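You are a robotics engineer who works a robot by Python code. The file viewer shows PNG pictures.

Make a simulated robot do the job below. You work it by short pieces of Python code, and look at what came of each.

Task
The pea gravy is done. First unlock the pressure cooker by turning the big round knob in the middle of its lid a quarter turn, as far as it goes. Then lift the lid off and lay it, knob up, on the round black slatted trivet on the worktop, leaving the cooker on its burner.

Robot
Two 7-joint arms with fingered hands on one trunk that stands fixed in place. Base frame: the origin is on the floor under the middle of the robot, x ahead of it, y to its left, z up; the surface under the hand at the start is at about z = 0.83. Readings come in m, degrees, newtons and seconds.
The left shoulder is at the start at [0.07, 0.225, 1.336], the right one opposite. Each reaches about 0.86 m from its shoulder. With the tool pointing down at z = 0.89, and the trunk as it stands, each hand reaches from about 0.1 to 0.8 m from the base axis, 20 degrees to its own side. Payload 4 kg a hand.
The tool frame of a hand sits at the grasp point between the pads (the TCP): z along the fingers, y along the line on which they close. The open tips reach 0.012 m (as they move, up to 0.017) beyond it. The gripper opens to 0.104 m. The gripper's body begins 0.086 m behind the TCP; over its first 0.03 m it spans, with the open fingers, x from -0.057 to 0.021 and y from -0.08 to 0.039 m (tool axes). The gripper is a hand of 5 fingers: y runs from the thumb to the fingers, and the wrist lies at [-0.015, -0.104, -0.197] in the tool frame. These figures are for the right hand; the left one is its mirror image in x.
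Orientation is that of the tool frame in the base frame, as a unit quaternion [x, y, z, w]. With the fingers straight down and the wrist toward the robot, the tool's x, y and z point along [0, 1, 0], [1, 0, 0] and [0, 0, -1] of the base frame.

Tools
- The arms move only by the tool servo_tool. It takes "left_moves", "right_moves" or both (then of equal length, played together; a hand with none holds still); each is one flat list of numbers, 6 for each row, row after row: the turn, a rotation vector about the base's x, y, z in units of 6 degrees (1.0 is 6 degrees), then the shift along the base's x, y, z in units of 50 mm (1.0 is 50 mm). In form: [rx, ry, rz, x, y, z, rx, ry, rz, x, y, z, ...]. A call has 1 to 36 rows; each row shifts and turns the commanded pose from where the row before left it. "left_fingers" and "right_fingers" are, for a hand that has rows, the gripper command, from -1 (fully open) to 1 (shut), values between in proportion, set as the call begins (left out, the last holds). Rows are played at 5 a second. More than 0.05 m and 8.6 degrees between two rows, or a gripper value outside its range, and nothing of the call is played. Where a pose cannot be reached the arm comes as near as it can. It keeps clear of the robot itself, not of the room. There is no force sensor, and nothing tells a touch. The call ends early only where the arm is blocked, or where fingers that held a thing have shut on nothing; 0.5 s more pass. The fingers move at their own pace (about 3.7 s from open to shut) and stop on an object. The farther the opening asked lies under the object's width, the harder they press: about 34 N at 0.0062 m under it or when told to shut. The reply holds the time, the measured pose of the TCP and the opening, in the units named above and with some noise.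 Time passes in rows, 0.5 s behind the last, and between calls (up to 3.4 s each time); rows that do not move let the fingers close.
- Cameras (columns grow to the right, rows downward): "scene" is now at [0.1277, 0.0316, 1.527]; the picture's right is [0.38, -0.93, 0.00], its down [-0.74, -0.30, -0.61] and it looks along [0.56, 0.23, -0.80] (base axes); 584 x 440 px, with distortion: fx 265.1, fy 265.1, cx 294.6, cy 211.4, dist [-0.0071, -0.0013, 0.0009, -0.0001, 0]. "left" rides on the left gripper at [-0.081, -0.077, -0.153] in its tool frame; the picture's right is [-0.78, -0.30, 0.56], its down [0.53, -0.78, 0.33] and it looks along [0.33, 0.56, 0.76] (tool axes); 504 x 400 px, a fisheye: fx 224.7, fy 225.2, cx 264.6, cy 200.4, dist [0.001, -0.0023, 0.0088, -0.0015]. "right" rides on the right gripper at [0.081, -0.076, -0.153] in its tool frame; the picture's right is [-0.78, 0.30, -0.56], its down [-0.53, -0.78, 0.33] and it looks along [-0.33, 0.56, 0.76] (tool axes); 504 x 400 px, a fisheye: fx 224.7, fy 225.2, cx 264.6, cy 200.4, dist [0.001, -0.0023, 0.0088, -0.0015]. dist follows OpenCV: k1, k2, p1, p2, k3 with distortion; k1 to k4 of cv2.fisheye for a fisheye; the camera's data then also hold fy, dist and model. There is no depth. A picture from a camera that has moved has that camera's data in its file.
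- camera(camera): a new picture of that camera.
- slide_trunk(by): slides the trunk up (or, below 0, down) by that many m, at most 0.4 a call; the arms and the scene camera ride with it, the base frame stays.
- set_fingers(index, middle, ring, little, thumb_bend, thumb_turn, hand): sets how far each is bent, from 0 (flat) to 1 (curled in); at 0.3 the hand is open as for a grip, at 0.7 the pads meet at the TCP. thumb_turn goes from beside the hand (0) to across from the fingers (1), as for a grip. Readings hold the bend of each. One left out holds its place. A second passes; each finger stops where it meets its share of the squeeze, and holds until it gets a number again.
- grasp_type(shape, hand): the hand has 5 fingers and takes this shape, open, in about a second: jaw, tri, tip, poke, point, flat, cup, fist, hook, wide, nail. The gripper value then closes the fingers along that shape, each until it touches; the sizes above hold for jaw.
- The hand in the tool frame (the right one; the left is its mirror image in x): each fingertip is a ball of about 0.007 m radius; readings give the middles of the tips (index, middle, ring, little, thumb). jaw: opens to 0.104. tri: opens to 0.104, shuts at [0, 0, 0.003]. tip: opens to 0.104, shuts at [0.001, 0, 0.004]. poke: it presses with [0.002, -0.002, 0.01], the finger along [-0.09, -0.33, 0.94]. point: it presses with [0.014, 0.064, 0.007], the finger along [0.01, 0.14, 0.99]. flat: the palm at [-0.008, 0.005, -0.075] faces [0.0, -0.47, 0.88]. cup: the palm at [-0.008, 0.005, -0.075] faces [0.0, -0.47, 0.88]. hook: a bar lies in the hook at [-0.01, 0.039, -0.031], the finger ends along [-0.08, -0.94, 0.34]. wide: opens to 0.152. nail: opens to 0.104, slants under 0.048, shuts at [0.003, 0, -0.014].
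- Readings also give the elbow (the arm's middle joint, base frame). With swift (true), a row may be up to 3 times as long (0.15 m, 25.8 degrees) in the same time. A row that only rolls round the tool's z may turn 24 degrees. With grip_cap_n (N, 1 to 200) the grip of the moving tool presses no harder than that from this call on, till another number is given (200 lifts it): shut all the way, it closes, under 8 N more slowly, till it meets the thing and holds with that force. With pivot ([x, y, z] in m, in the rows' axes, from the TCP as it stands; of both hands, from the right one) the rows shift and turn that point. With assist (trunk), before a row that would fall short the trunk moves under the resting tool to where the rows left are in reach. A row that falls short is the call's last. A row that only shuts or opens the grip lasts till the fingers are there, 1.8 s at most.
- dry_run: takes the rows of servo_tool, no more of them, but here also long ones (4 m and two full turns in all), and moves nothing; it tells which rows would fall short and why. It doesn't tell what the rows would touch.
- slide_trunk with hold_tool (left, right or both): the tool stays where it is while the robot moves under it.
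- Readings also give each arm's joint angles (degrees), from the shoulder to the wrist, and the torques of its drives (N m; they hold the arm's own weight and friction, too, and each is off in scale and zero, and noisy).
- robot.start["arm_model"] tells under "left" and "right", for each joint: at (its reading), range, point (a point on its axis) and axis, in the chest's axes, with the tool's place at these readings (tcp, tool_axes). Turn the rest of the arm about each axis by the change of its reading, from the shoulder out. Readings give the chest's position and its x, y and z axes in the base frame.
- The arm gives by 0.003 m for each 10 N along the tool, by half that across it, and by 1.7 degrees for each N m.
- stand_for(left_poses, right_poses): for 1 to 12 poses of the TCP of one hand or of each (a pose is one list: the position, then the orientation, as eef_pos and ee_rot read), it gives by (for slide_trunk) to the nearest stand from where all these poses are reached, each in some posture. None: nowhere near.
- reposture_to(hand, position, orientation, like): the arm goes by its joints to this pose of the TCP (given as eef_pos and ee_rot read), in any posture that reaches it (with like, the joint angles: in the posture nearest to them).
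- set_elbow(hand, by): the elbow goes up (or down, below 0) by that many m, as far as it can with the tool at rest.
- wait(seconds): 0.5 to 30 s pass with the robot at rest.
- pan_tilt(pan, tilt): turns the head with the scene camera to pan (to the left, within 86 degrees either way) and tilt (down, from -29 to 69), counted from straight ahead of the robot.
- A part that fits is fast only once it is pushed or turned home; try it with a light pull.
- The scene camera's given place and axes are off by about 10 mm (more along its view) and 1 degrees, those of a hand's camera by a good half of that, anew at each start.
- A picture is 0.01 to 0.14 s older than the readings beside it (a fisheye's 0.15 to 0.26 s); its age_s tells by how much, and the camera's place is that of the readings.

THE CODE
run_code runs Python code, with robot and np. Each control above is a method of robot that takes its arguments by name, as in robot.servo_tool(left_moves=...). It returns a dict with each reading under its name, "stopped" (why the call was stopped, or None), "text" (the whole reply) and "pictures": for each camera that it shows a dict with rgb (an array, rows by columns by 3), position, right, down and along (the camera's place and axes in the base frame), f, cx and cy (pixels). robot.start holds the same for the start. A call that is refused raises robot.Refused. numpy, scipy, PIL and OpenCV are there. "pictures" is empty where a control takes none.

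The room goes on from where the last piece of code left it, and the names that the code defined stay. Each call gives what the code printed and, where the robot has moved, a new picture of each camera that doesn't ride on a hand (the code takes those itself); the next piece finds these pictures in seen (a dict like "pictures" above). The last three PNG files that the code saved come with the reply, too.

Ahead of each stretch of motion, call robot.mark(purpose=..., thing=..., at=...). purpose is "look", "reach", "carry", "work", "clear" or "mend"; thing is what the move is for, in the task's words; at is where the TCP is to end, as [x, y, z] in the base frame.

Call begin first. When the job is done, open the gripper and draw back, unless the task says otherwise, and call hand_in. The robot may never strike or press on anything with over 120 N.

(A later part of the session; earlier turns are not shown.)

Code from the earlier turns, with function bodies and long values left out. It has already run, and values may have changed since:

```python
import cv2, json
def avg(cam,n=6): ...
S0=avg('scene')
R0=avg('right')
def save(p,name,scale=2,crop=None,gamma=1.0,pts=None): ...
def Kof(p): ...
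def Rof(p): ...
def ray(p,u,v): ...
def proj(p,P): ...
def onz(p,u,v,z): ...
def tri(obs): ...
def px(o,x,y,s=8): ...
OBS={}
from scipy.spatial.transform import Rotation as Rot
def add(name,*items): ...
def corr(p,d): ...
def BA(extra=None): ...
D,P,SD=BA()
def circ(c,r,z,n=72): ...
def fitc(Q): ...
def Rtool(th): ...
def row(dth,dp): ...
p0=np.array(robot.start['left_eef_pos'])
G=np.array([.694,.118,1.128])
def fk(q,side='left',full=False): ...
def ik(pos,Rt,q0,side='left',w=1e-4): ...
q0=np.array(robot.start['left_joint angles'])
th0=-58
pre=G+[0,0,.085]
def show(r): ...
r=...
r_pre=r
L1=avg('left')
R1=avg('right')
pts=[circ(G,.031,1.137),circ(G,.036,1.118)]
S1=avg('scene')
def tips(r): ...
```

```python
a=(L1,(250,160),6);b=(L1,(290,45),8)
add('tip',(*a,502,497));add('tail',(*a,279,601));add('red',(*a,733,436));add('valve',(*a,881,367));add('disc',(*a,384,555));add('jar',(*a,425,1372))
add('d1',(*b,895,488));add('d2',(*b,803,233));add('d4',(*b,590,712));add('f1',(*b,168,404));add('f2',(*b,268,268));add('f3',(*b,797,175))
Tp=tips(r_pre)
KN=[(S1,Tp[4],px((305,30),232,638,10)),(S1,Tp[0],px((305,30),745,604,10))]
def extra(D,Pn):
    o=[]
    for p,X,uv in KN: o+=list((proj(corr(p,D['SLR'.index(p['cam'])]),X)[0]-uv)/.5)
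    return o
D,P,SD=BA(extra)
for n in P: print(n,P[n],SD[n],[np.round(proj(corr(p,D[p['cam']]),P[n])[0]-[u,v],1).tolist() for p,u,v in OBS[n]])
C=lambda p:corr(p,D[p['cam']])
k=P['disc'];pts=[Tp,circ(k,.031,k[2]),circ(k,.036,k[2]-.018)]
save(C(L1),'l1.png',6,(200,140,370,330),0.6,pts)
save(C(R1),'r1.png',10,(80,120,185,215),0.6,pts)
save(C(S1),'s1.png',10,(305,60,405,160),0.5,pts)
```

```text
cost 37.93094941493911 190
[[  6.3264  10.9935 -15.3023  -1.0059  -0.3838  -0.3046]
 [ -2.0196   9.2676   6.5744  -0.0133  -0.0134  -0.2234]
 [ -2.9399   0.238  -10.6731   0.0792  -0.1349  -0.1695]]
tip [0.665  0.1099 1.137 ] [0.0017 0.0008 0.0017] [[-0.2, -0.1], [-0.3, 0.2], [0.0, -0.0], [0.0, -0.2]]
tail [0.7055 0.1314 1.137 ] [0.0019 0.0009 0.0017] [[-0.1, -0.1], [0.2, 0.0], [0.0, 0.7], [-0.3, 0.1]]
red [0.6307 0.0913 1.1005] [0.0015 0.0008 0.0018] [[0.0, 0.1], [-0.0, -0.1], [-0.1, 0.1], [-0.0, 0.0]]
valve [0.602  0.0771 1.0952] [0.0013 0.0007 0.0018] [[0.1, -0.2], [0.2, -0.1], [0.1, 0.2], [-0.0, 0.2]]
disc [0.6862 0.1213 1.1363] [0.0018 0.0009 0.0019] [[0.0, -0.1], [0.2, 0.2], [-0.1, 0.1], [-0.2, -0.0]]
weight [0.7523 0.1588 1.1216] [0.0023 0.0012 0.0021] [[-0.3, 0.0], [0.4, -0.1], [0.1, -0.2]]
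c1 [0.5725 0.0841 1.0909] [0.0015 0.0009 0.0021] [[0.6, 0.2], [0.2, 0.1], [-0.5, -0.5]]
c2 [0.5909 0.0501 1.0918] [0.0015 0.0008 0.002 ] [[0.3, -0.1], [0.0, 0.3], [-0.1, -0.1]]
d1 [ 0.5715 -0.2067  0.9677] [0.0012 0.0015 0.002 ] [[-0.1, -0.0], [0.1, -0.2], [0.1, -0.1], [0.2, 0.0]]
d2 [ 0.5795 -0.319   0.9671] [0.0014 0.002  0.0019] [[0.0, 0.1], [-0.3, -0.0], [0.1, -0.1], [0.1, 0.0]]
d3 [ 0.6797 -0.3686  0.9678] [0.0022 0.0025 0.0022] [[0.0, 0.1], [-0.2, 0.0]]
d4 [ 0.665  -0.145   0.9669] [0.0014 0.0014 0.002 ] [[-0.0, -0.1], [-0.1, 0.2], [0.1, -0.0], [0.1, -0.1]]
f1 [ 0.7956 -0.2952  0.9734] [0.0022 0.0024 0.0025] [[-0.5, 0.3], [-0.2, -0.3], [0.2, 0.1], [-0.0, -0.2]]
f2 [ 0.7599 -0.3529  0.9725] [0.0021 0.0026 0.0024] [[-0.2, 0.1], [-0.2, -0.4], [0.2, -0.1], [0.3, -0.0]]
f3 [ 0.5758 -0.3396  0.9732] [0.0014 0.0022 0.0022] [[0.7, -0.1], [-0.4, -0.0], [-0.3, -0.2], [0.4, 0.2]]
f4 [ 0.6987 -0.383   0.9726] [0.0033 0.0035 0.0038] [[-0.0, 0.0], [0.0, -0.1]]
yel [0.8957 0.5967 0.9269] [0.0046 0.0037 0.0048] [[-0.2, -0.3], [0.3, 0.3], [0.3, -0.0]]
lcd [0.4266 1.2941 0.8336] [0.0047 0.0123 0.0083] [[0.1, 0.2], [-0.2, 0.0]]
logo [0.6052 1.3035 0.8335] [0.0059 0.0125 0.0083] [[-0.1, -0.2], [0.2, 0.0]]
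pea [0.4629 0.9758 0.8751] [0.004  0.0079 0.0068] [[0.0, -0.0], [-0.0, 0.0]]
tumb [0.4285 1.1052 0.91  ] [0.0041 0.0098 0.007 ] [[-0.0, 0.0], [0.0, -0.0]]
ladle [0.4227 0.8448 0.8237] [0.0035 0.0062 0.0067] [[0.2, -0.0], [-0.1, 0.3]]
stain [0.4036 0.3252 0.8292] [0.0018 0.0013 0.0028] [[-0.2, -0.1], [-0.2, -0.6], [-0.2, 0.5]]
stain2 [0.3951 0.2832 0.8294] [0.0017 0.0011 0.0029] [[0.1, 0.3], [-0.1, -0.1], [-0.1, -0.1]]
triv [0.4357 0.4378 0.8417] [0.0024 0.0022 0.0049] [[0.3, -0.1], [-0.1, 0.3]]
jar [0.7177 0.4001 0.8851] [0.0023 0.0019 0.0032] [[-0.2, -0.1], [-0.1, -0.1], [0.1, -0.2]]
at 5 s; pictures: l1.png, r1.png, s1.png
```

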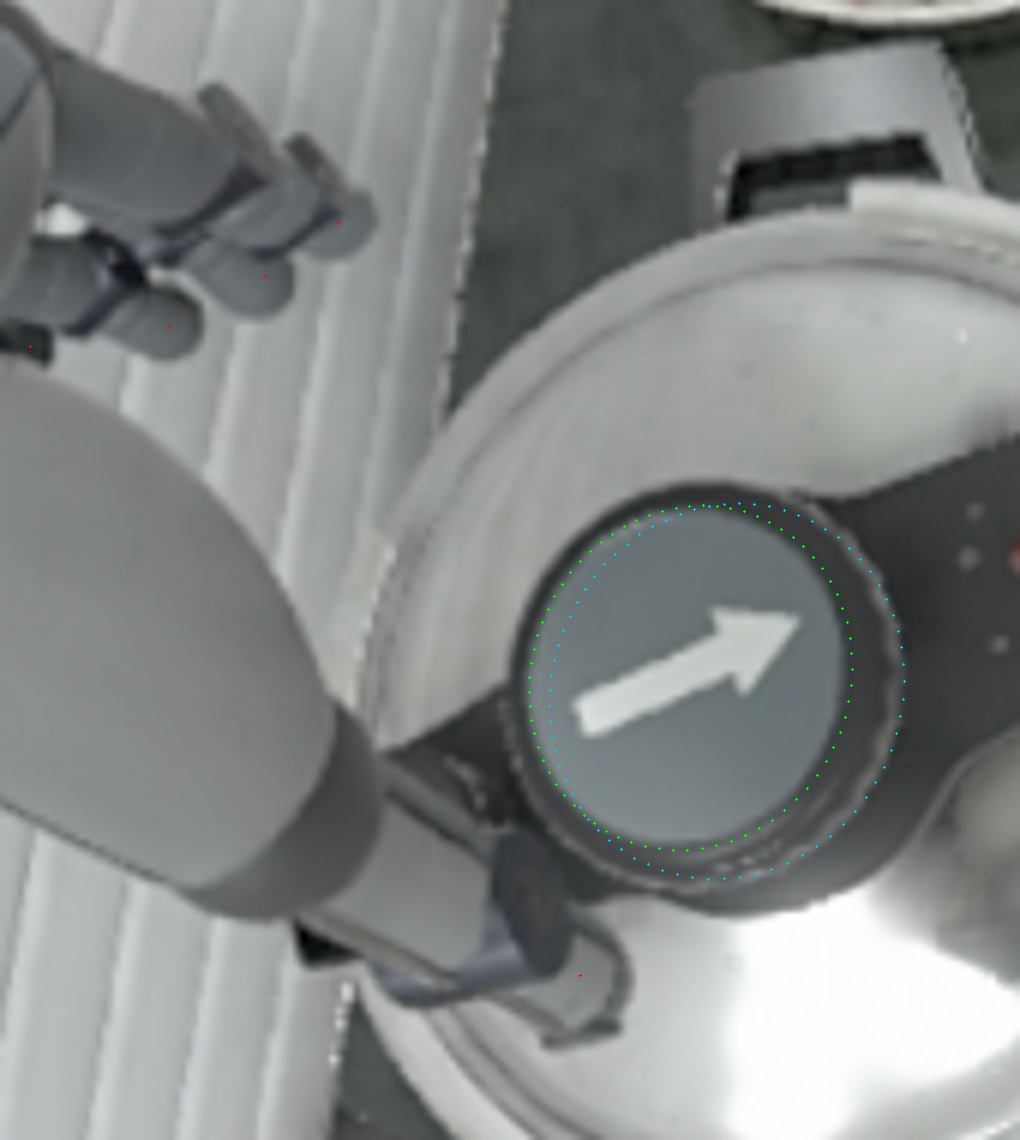

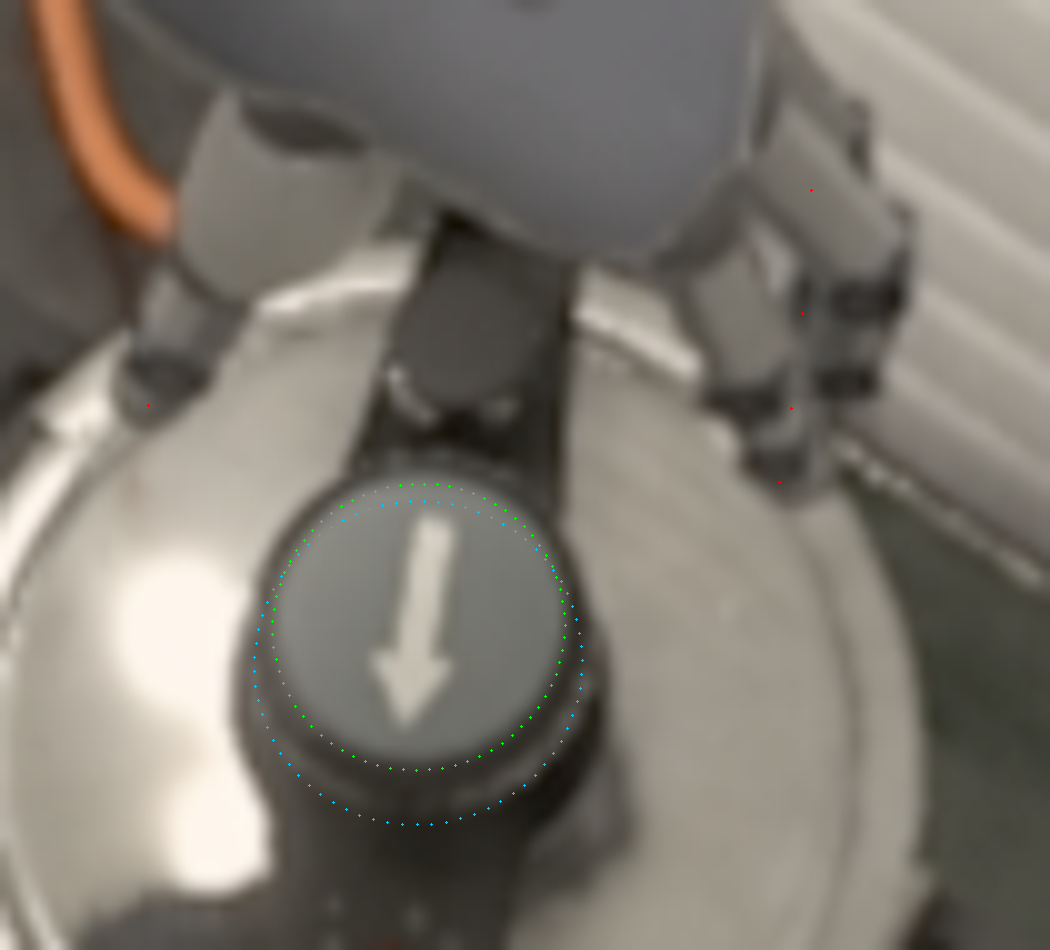

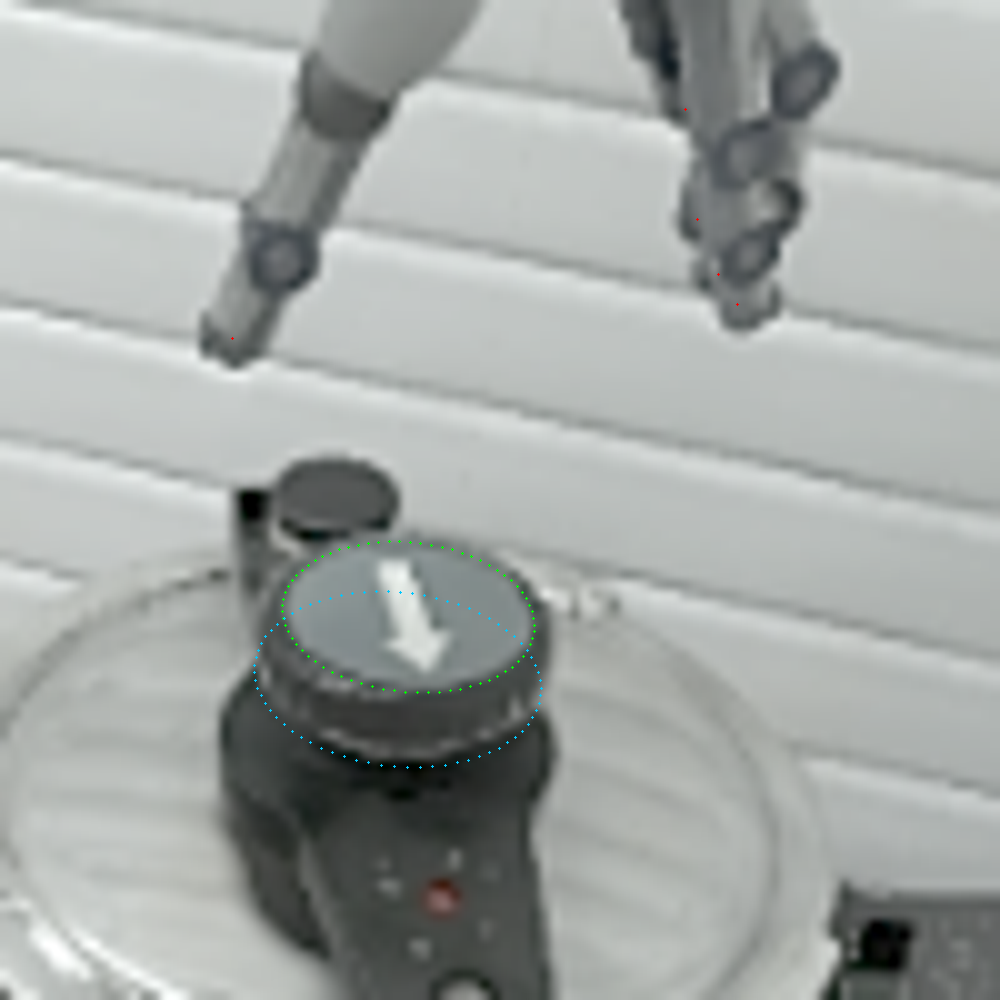

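```python
K=np.array([.687,.1215,1.131])
Gp=K-Rtool(th0).apply([.004,0,0])
def ease(n):
    s=np.linspace(0,1,n+1);s=s*s*(3-2*s);return np.diff(s)
def seg(dth,dp,n): return [x for e in ease(n) for x in row(dth*e,np.array(dp)*e)]
cur=(pre+np.array(r_pre['left_eef_pos']))/2
T=np.array([.436,.438,.92])
print(robot.dry_run(left_moves=row(0,Gp-cur)+row(47,[0,0,0])+row(48,[0,0,0])+row(0,[0,0,.06])+row(0,[T[0]-K[0],T[1]-K[1],-.02])+row(0,[0,0,T[2]-K[2]-.04-.02]))['text'])
robot.mark(purpose='reach',thing='knob of the pressure cooker lid',at=Gp.tolist())
r=robot.servo_tool(left_moves=seg(0,Gp-cur,7),left_fingers=-0.72);show(r)
L2=avg('left',3);L2['cam']='L';S2=avg('scene',3);S2['cam']='S'
save(C(L2),'l2.png',4,(170,120,420,360),0.6,[tips(r)])
save(C(S2),'s2.png',9,(295,75,405,175),0.6,[tips(r)])
```

```text
every row is in reach
left fingertips at the last pose, as now bent (base frame): [[0.483, 0.467, 0.897], [0.473, 0.481, 0.896], [0.464, 0.495, 0.9], [0.452, 0.505, 0.919], [0.386, 0.401, 0.898]]
t 6.4 stop None pos [0.6842, 0.1211, 1.13] yaw -58.0 z [-0.0033 -0.003  -1.    ] w 0.0893
 q [97.2, 27.8, -106.2, 61.2, 122.4, -49.7, -35.2] tau [19.87, -0.67, 7.59, -1.64, 0.42, 0.64, 0.17]
 bend [0.36, 0.35, 0.36, 0.36, 0.36, 0.98] [[-0.0065, 0.0515, 0.0038], [0.0116, 0.0518, 0.0037], [0.0268, 0.0523, -0.0001], [0.0431, 0.053, -0.0169], [-0.0006, -0.0535, 0.0033]] chest [0.0005, 0.0003, 1.3339]
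at 6 s; pictures: scene, l2.png, s2.png
```

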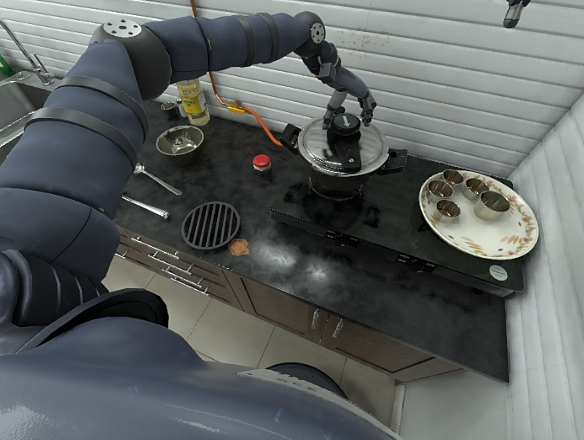

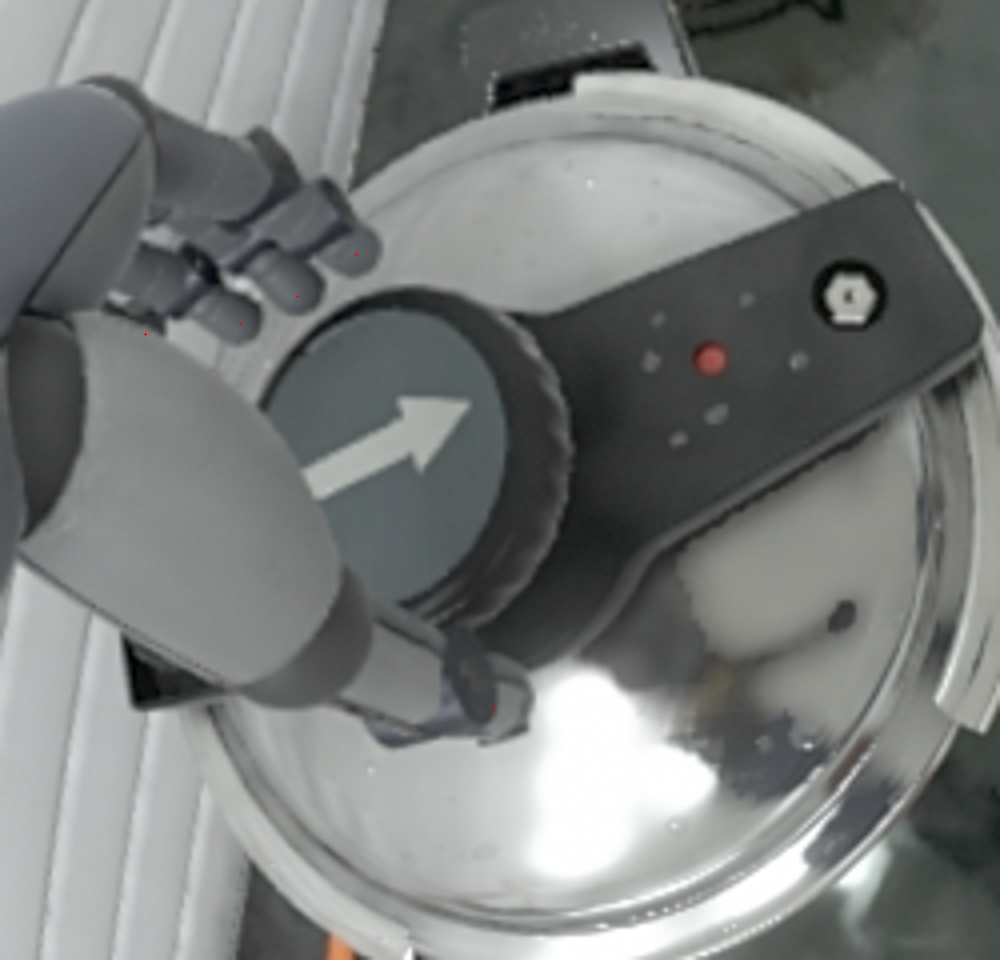

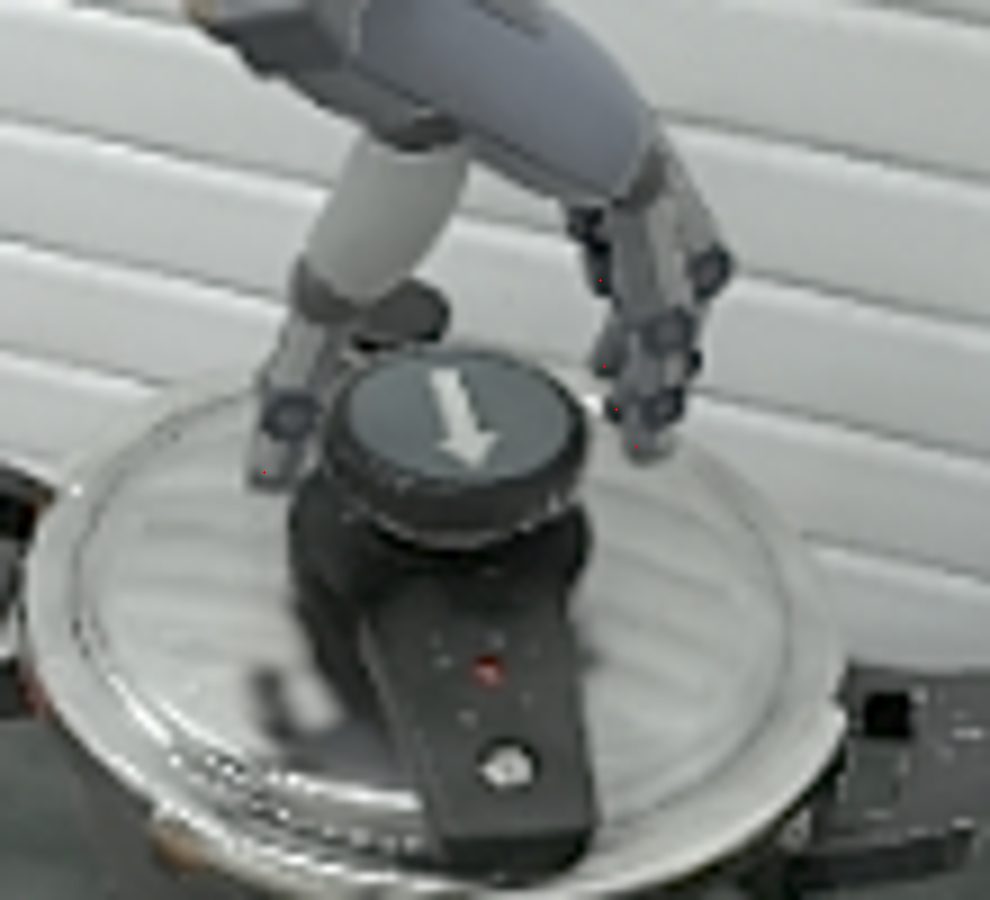

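```python
a=(L2,(170,120),4)
add('tip',(*a,474,403));add('red',(*a,709,359));add('valve',(*a,850,297))
D,P,SD=BA(extra)
for n in ['tip','tail','red','valve','disc','weight','triv','stain']: print(n,P[n],SD[n],[np.round(proj(corr(p,D[p['cam']]),P[n])[0]-[u,v],1).tolist() for p,u,v in OBS[n]])
zt=P['tip'][2]-.0005
e1=[(228,560),(245,480),(300,415),(400,386),(480,415),(530,480),(542,550),(520,635),(460,698),(370,724),(290,700),(243,640)]
e2=[(275,395),(320,332),(390,308),(460,332),(498,385),(507,450),(490,520),(450,575),(400,602)]
print(fitc(np.array([onz(C(L1),*px((250,160),*q,6),zt) for q in e1])),fitc(np.array([onz(C(L2),*px((170,120),*q,4),zt) for q in e2])))
k=np.r_[fitc(np.array([onz(C(L1),*px((250,160),*q,6),zt) for q in e1]))[0][:2],zt]
pts=[tips(r),circ(k,.0305,k[2]),circ(k,.036,k[2]-.004),circ(k,.036,k[2]-.016)]
print(tips(r))
save(C(L2),'l2.png',7,(200,160,340,320),0.5,pts)
save(C(S2),'s2.png',14,(315,95,385,155),0.5,pts)
```

```text
cost 50.55883066299553 196
[[  6.8494  11.9283 -18.8271  -1.0689  -0.4392  -0.346 ]
 [ -4.6607   7.6779   5.3671  -0.2452   0.1357  -0.2216]
 [  0.1359  -1.5842 -10.9087  -0.0365  -0.2621  -0.2789]]
tip [0.6674 0.1099 1.1342] [0.0015 0.0009 0.0014] [[-0.2, 0.1], [-0.4, 0.3], [0.1, -0.1], [0.1, 0.5], [-0.0, -0.7]]
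tail [0.7085 0.1314 1.1343] [0.0015 0.0009 0.0014] [[0.0, -0.0], [0.0, -0.1], [0.3, 0.5], [-0.1, 0.3]]
red [0.632  0.0909 1.0983] [0.0013 0.0008 0.0016] [[0.0, 0.1], [0.0, -0.0], [-0.1, 0.1], [-0.0, 0.4], [-0.1, -0.2]]
valve [0.6023 0.0765 1.0936] [0.0012 0.0008 0.0016] [[0.0, -0.1], [0.4, 0.1], [-0.1, 0.5], [0.4, 0.5], [-0.6, -0.2]]
disc [0.6887 0.121  1.1342] [0.0015 0.0009 0.0017] [[0.1, -0.1], [0.1, 0.1], [0.1, 0.0], [-0.0, 0.1]]
weight [0.7546 0.1591 1.1194] [0.0021 0.0012 0.002 ] [[-0.3, 0.1], [0.3, -0.2], [0.1, -0.2]]
triv [0.4339 0.4393 0.8391] [0.0025 0.0022 0.0048] [[0.2, -0.1], [-0.1, 0.3]]
stain [0.4018 0.3258 0.827 ] [0.0019 0.0013 0.0028] [[-0.2, -0.1], [-0.2, -0.6], [-0.2, 0.6]]
(array([0.6904, 0.1205, 0.0313]), np.float64(0.000312948027587126)) (array([0.6903, 0.1214, 0.0314]), np.float64(0.0005308796132560047))
[[0.706  0.074  1.1263]
 [0.7215 0.0833 1.1263]
 [0.7347 0.091  1.13  ]
 [0.7489 0.0991 1.1468]
 [0.6553 0.1661 1.1267]]
at 6 s; pictures: l2.png, s2.png
```

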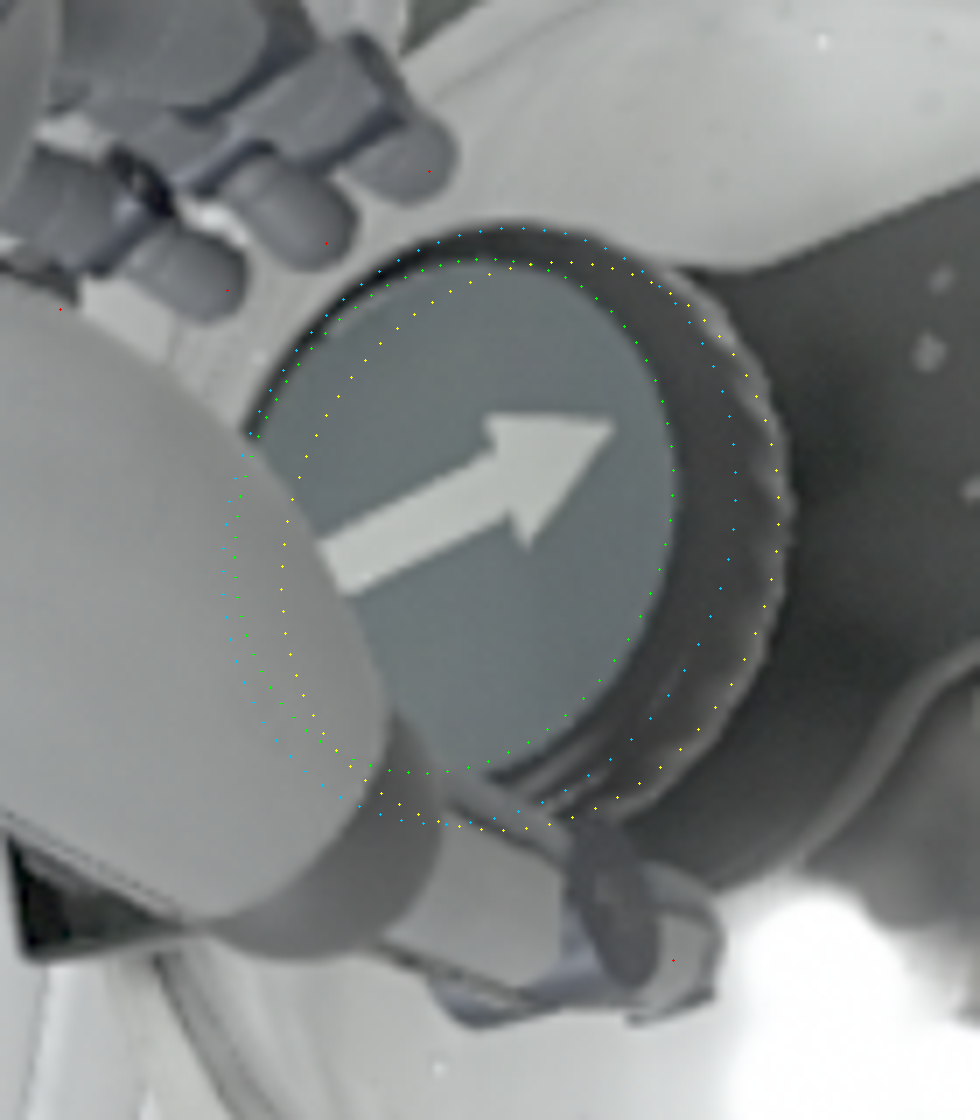

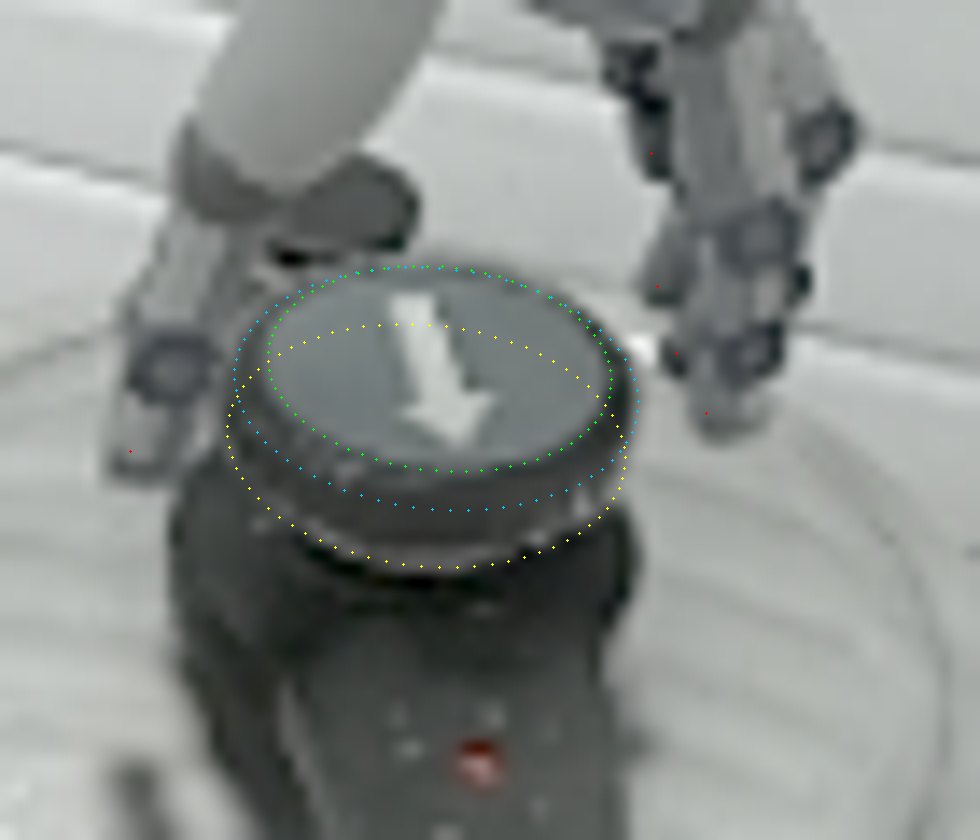

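```python
K=np.array([.689,.121,1.126]);Gp=K-Rtool(th0).apply([.004,0,0])
robot.mark(purpose='reach',thing='knob of the pressure cooker lid',at=Gp.tolist())
d=Gp-np.array(r['left_eef_pos'])
r=robot.servo_tool(left_moves=row(0,d)+[0]*6*4,left_fingers=1);show(r);r_grip=r
def look(tag,r):
    L=avg('left',3);L['cam']='L';S=avg('scene',3);S['cam']='S';R=avg('right',3);R['cam']='R'
    save(C(L),'l.png',3,(140,90,470,400),0.6,[tips(r)])
    save(C(S),'s.png',6,(270,60,420,210),0.6,[tips(r)])
    save(C(R),'r.png',6,(50,110,200,270),0.6)
    return L,S,R
L3,S3,R3=look('3',r)
```

```text
t 7.9 stop None pos [0.6853, 0.1191, 1.1258] yaw -58.0 z [-0.0038 -0.0011 -1.    ] w 0.0696
 q [96.7, 27.3, -106.1, 60.7, 122.3, -49.6, -35.2] tau [20.28, -0.08, 7.28, -1.31, 0.39, 1.07, 0.2]
 bend [0.47, 0.46, 0.51, 0.51, 0.41, 0.99] [[-0.0057, 0.0372, 0.0041], [0.0118, 0.0381, 0.0044], [0.0273, 0.0322, 0.0004], [0.0422, 0.0334, -0.0113], [-0.0001, -0.0468, 0.003]] chest [0.0005, 0.0003, 1.3339]
at 8 s; pictures: scene, l.png, s.png, r.png
```

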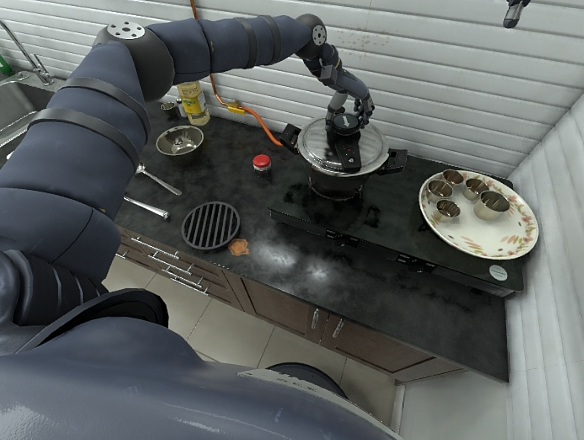

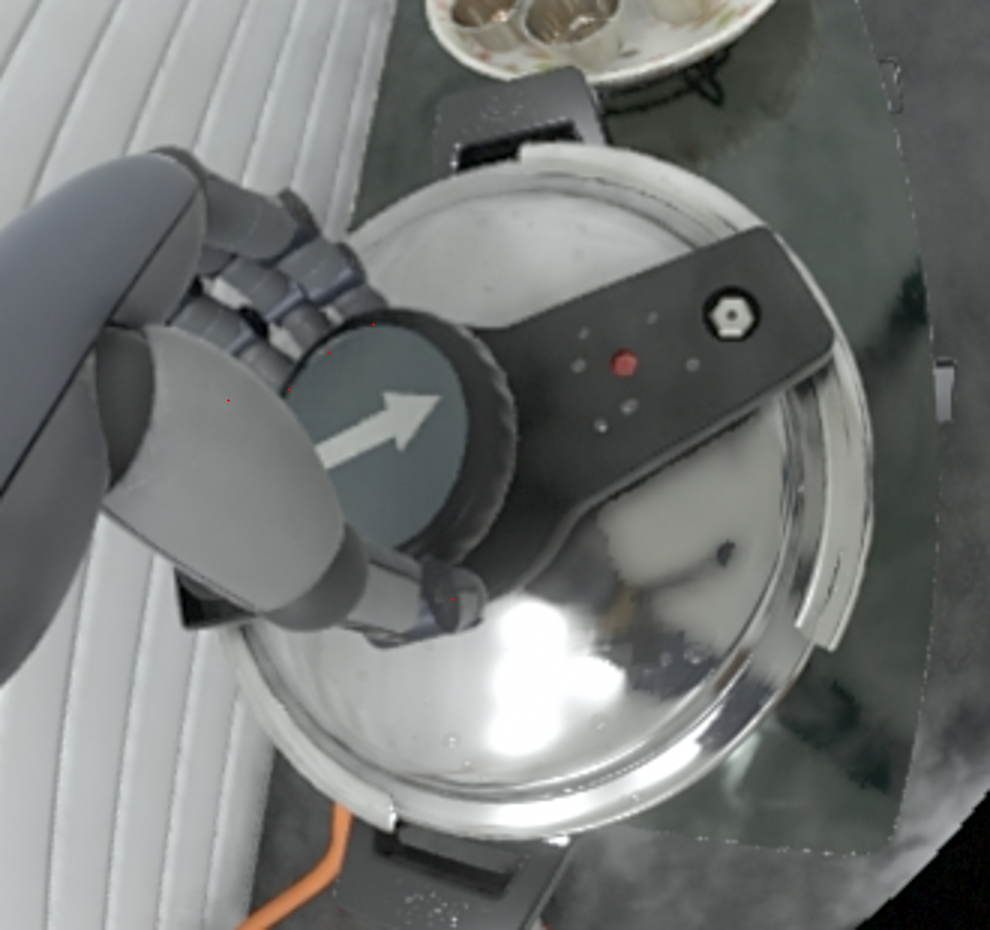

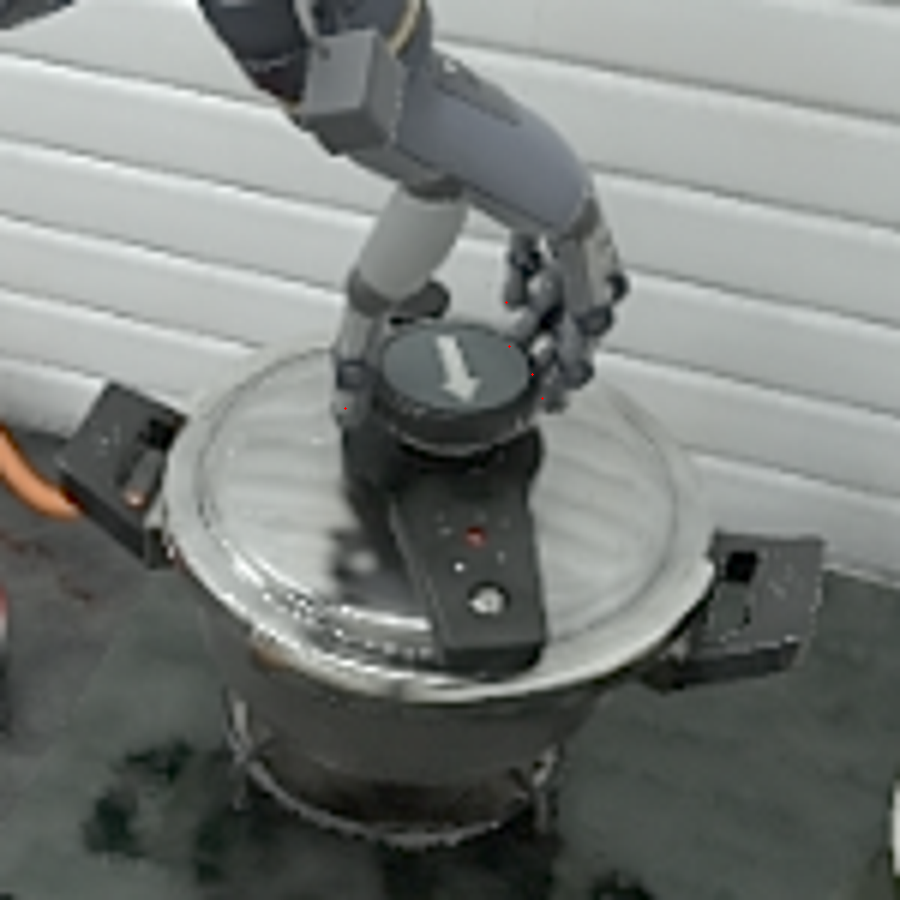

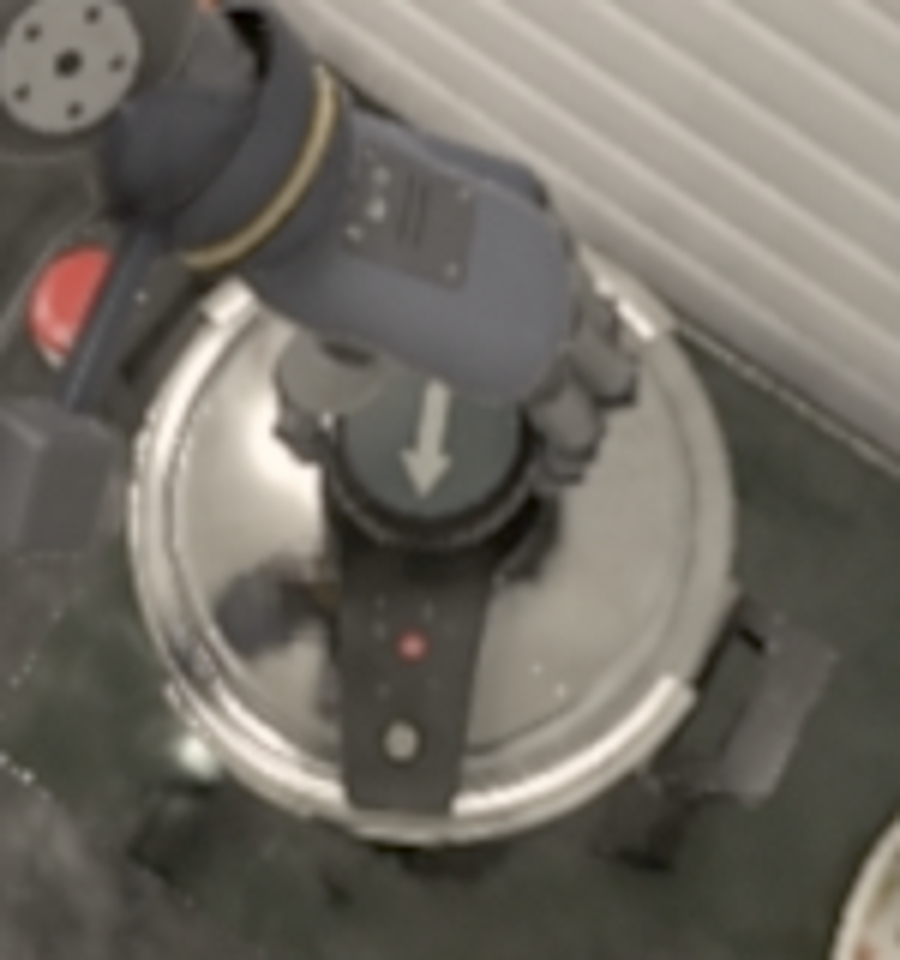

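```python
def topview(p,c,z,half=.17,res=.0005):
    n=int(2*half/res);g=(np.arange(n)-n/2+.5)*res
    X=c[0]-g[:,None]+0*g[None,:];Y=c[1]-g[None,:]+0*g[:,None]
    uv=proj(C(p),np.c_[X.ravel(),Y.ravel(),np.full(X.size,z)]).reshape(n,n,2).astype(np.float32)
    return cv2.remap(p['rgb'].astype(np.float32),uv[...,0],uv[...,1],cv2.INTER_CUBIC),X,Y
def redpin(p,c=None,z=1.0985):
    c=P['red'] if c is None else c
    im,X,Y=topview(p,c,z,.025);w=im[...,0]-(im[...,1]+im[...,2])/2;w=np.clip(w-.5*w.max(),0,None)
    return np.array([(w*X).sum()/w.sum(),(w*Y).sum()/w.sum()])
def arrow(p,c=None,z=1.134):
    c=K if c is None else c
    im,X,Y=topview(p,c,z,.03);g=im.mean(2);m=np.hypot(X-c[0],Y-c[1])<.027
    thr=(np.percentile(g[m],99)+np.median(g[m]))/2;b=((g>thr)&m).astype(np.uint8)
    n,lab,st,_=cv2.connectedComponentsWithStats(b);b=lab==1+np.argmax(st[1:,4])
    Q=np.c_[X[b],Y[b]];u,s,vt=np.linalg.svd(Q-Q.mean(0),full_matrices=False)
    return round(np.degrees(np.arctan2(vt[0,1],vt[0,0]))%180,1),Q.mean(0),len(Q)
for p in (S0,S2,S3,R0,R3,L2,L3): print(p['cam'],redpin(p),arrow(p))
piv_t=np.array([.0045,-.003,0])
th=th0
robot.mark(purpose='work',thing='knob of the pressure cooker lid',at=K.tolist())
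r=robot.servo_tool(left_moves=row(2,[0,0,0])+row(3,[0,0,0])+row(4,[0,0,0])+row(3,[0,0,0]),pivot=Rtool(th).apply(piv_t).tolist());th+=12;show(r)
L4,S4,R4=look('4',r)
for p in (S4,R4,L4): print(p['cam'],redpin(p),arrow(p))
```

```text
S [0.6307 0.0903] (np.float64(27.3), array([0.6887, 0.1211]), 1362)
S [0.6312 0.0903] (np.float64(28.2), array([0.689, 0.121]), 1283)
S [0.6313 0.0904] (np.float64(27.8), array([0.6891, 0.1212]), 1261)
R [0.6323 0.0907] (np.float64(27.5), array([0.6881, 0.1211]), 1386)
R [0.6321 0.0908] (np.float64(28.4), array([0.6867, 0.1207]), 1252)
L [0.6311 0.0912] (np.float64(27.5), array([0.6865, 0.1197]), 1274)
L [0.6295 0.091 ] (np.float64(27.6), array([0.6843, 0.1191]), 1215)
t 9.1 stop None pos [0.685, 0.1185, 1.1262] yaw -46.1 z [-0.0045  0.0004 -1.    ] w 0.0652
 q [100.6, 28.1, -112.3, 67.1, 115.3, -42.2, -15.7] tau [21.37, 0.08, 8.68, -3.23, 0.18, 1.9, 0.21]
 bend [0.47, 0.47, 0.52, 0.52, 0.45, 1.0] [[-0.0057, 0.0372, 0.0041], [0.0104, 0.0379, 0.0038], [0.0274, 0.0322, 0.0004], [0.0422, 0.0334, -0.0113], [0.0012, -0.0446, 0.0026]] chest [0.0003, 0.0006, 1.3339]
S [0.6322 0.0896] (np.float64(37.7), array([0.6895, 0.1202]), 1276)
R [0.6336 0.0902] (np.float64(37.1), array([0.6887, 0.1201]), 1269)
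L [0.6319 0.0905] (np.float64(37.0), array([0.6862, 0.1205]), 1225)
at 9 s; pictures: scene, l.png, s.png, r.png
```

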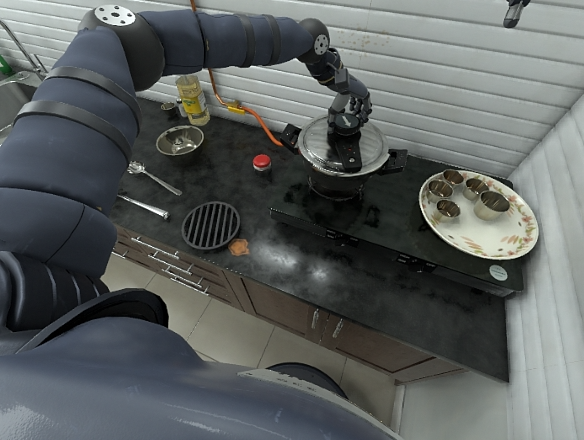

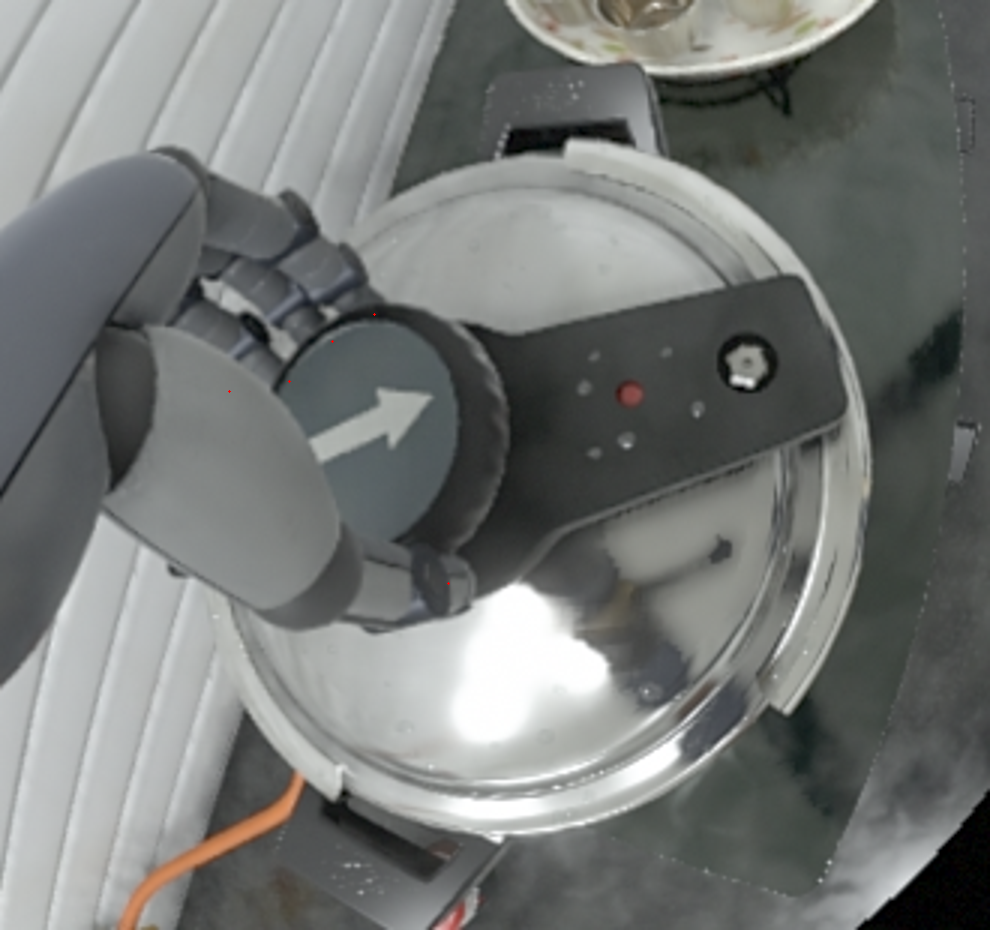

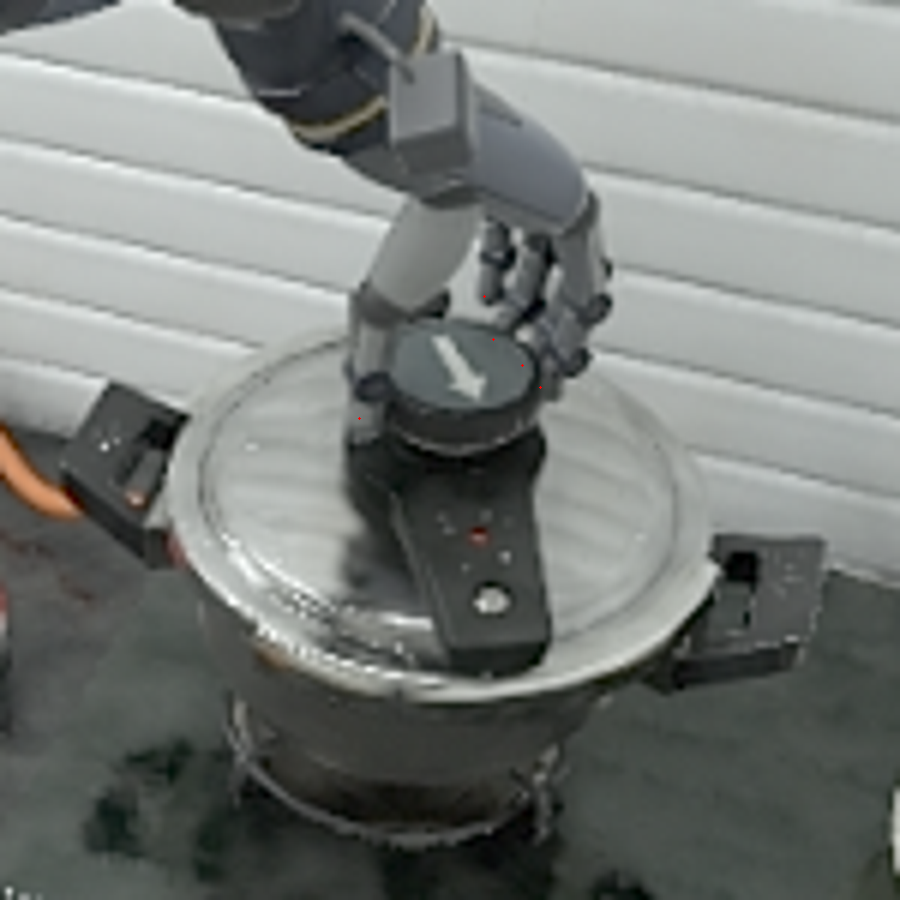

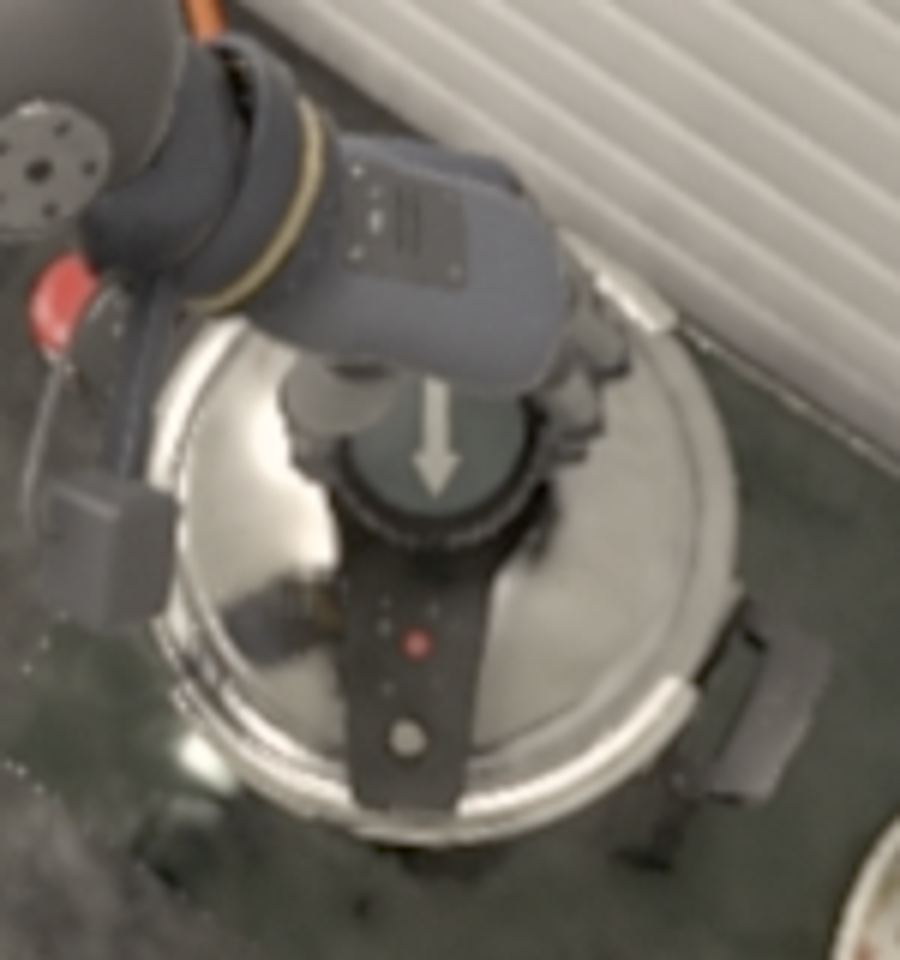

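```python
piv_t=np.array([.0045,0,0])
robot.mark(purpose='work',thing='knob of the pressure cooker lid',at=K.tolist())
steps=[2,4,6,7,7,7,7,7,7,7,6,5,4,2]
r=robot.servo_tool(left_moves=[x for s in steps for x in row(s,[0,0,0])],pivot=Rtool(th).apply(piv_t).tolist());th+=sum(steps);print(th);show(r)
L5,S5,R5=look('5',r)
for p in (S5,R5,L5): print(p['cam'],redpin(p),arrow(p))
```

```text
32
t 12.2 stop None pos [0.6913, 0.1207, 1.1251] yaw 31.9 z [-0.0021 -0.008  -1.    ] w 0.0633
 q [107.1, 13.2, -122.8, 70.7, 77.4, -68.0, 94.4] tau [22.14, -1.8, 8.98, -4.15, -1.48, 1.71, 0.54]
 bend [0.47, 0.47, 0.52, 0.52, 0.46, 0.99] [[-0.0054, 0.0373, 0.0035], [0.0118, 0.0374, 0.0043], [0.0281, 0.0308, 0.0], [0.0422, 0.0334, -0.0113], [-0.0016, -0.0441, 0.0029]] chest [-0.0012, 0.0011, 1.3344]
S [0.632  0.0889] (np.float64(120.4), array([0.69  , 0.1221]), 995)
R [0.651 0.068] (np.float64(27.7), array([0.679 , 0.1407]), 814)
L [0.6318 0.0934] (np.float64(117.4), array([0.6921, 0.1226]), 1220)
at 12 s; pictures: scene, l.png, s.png, r.png
```

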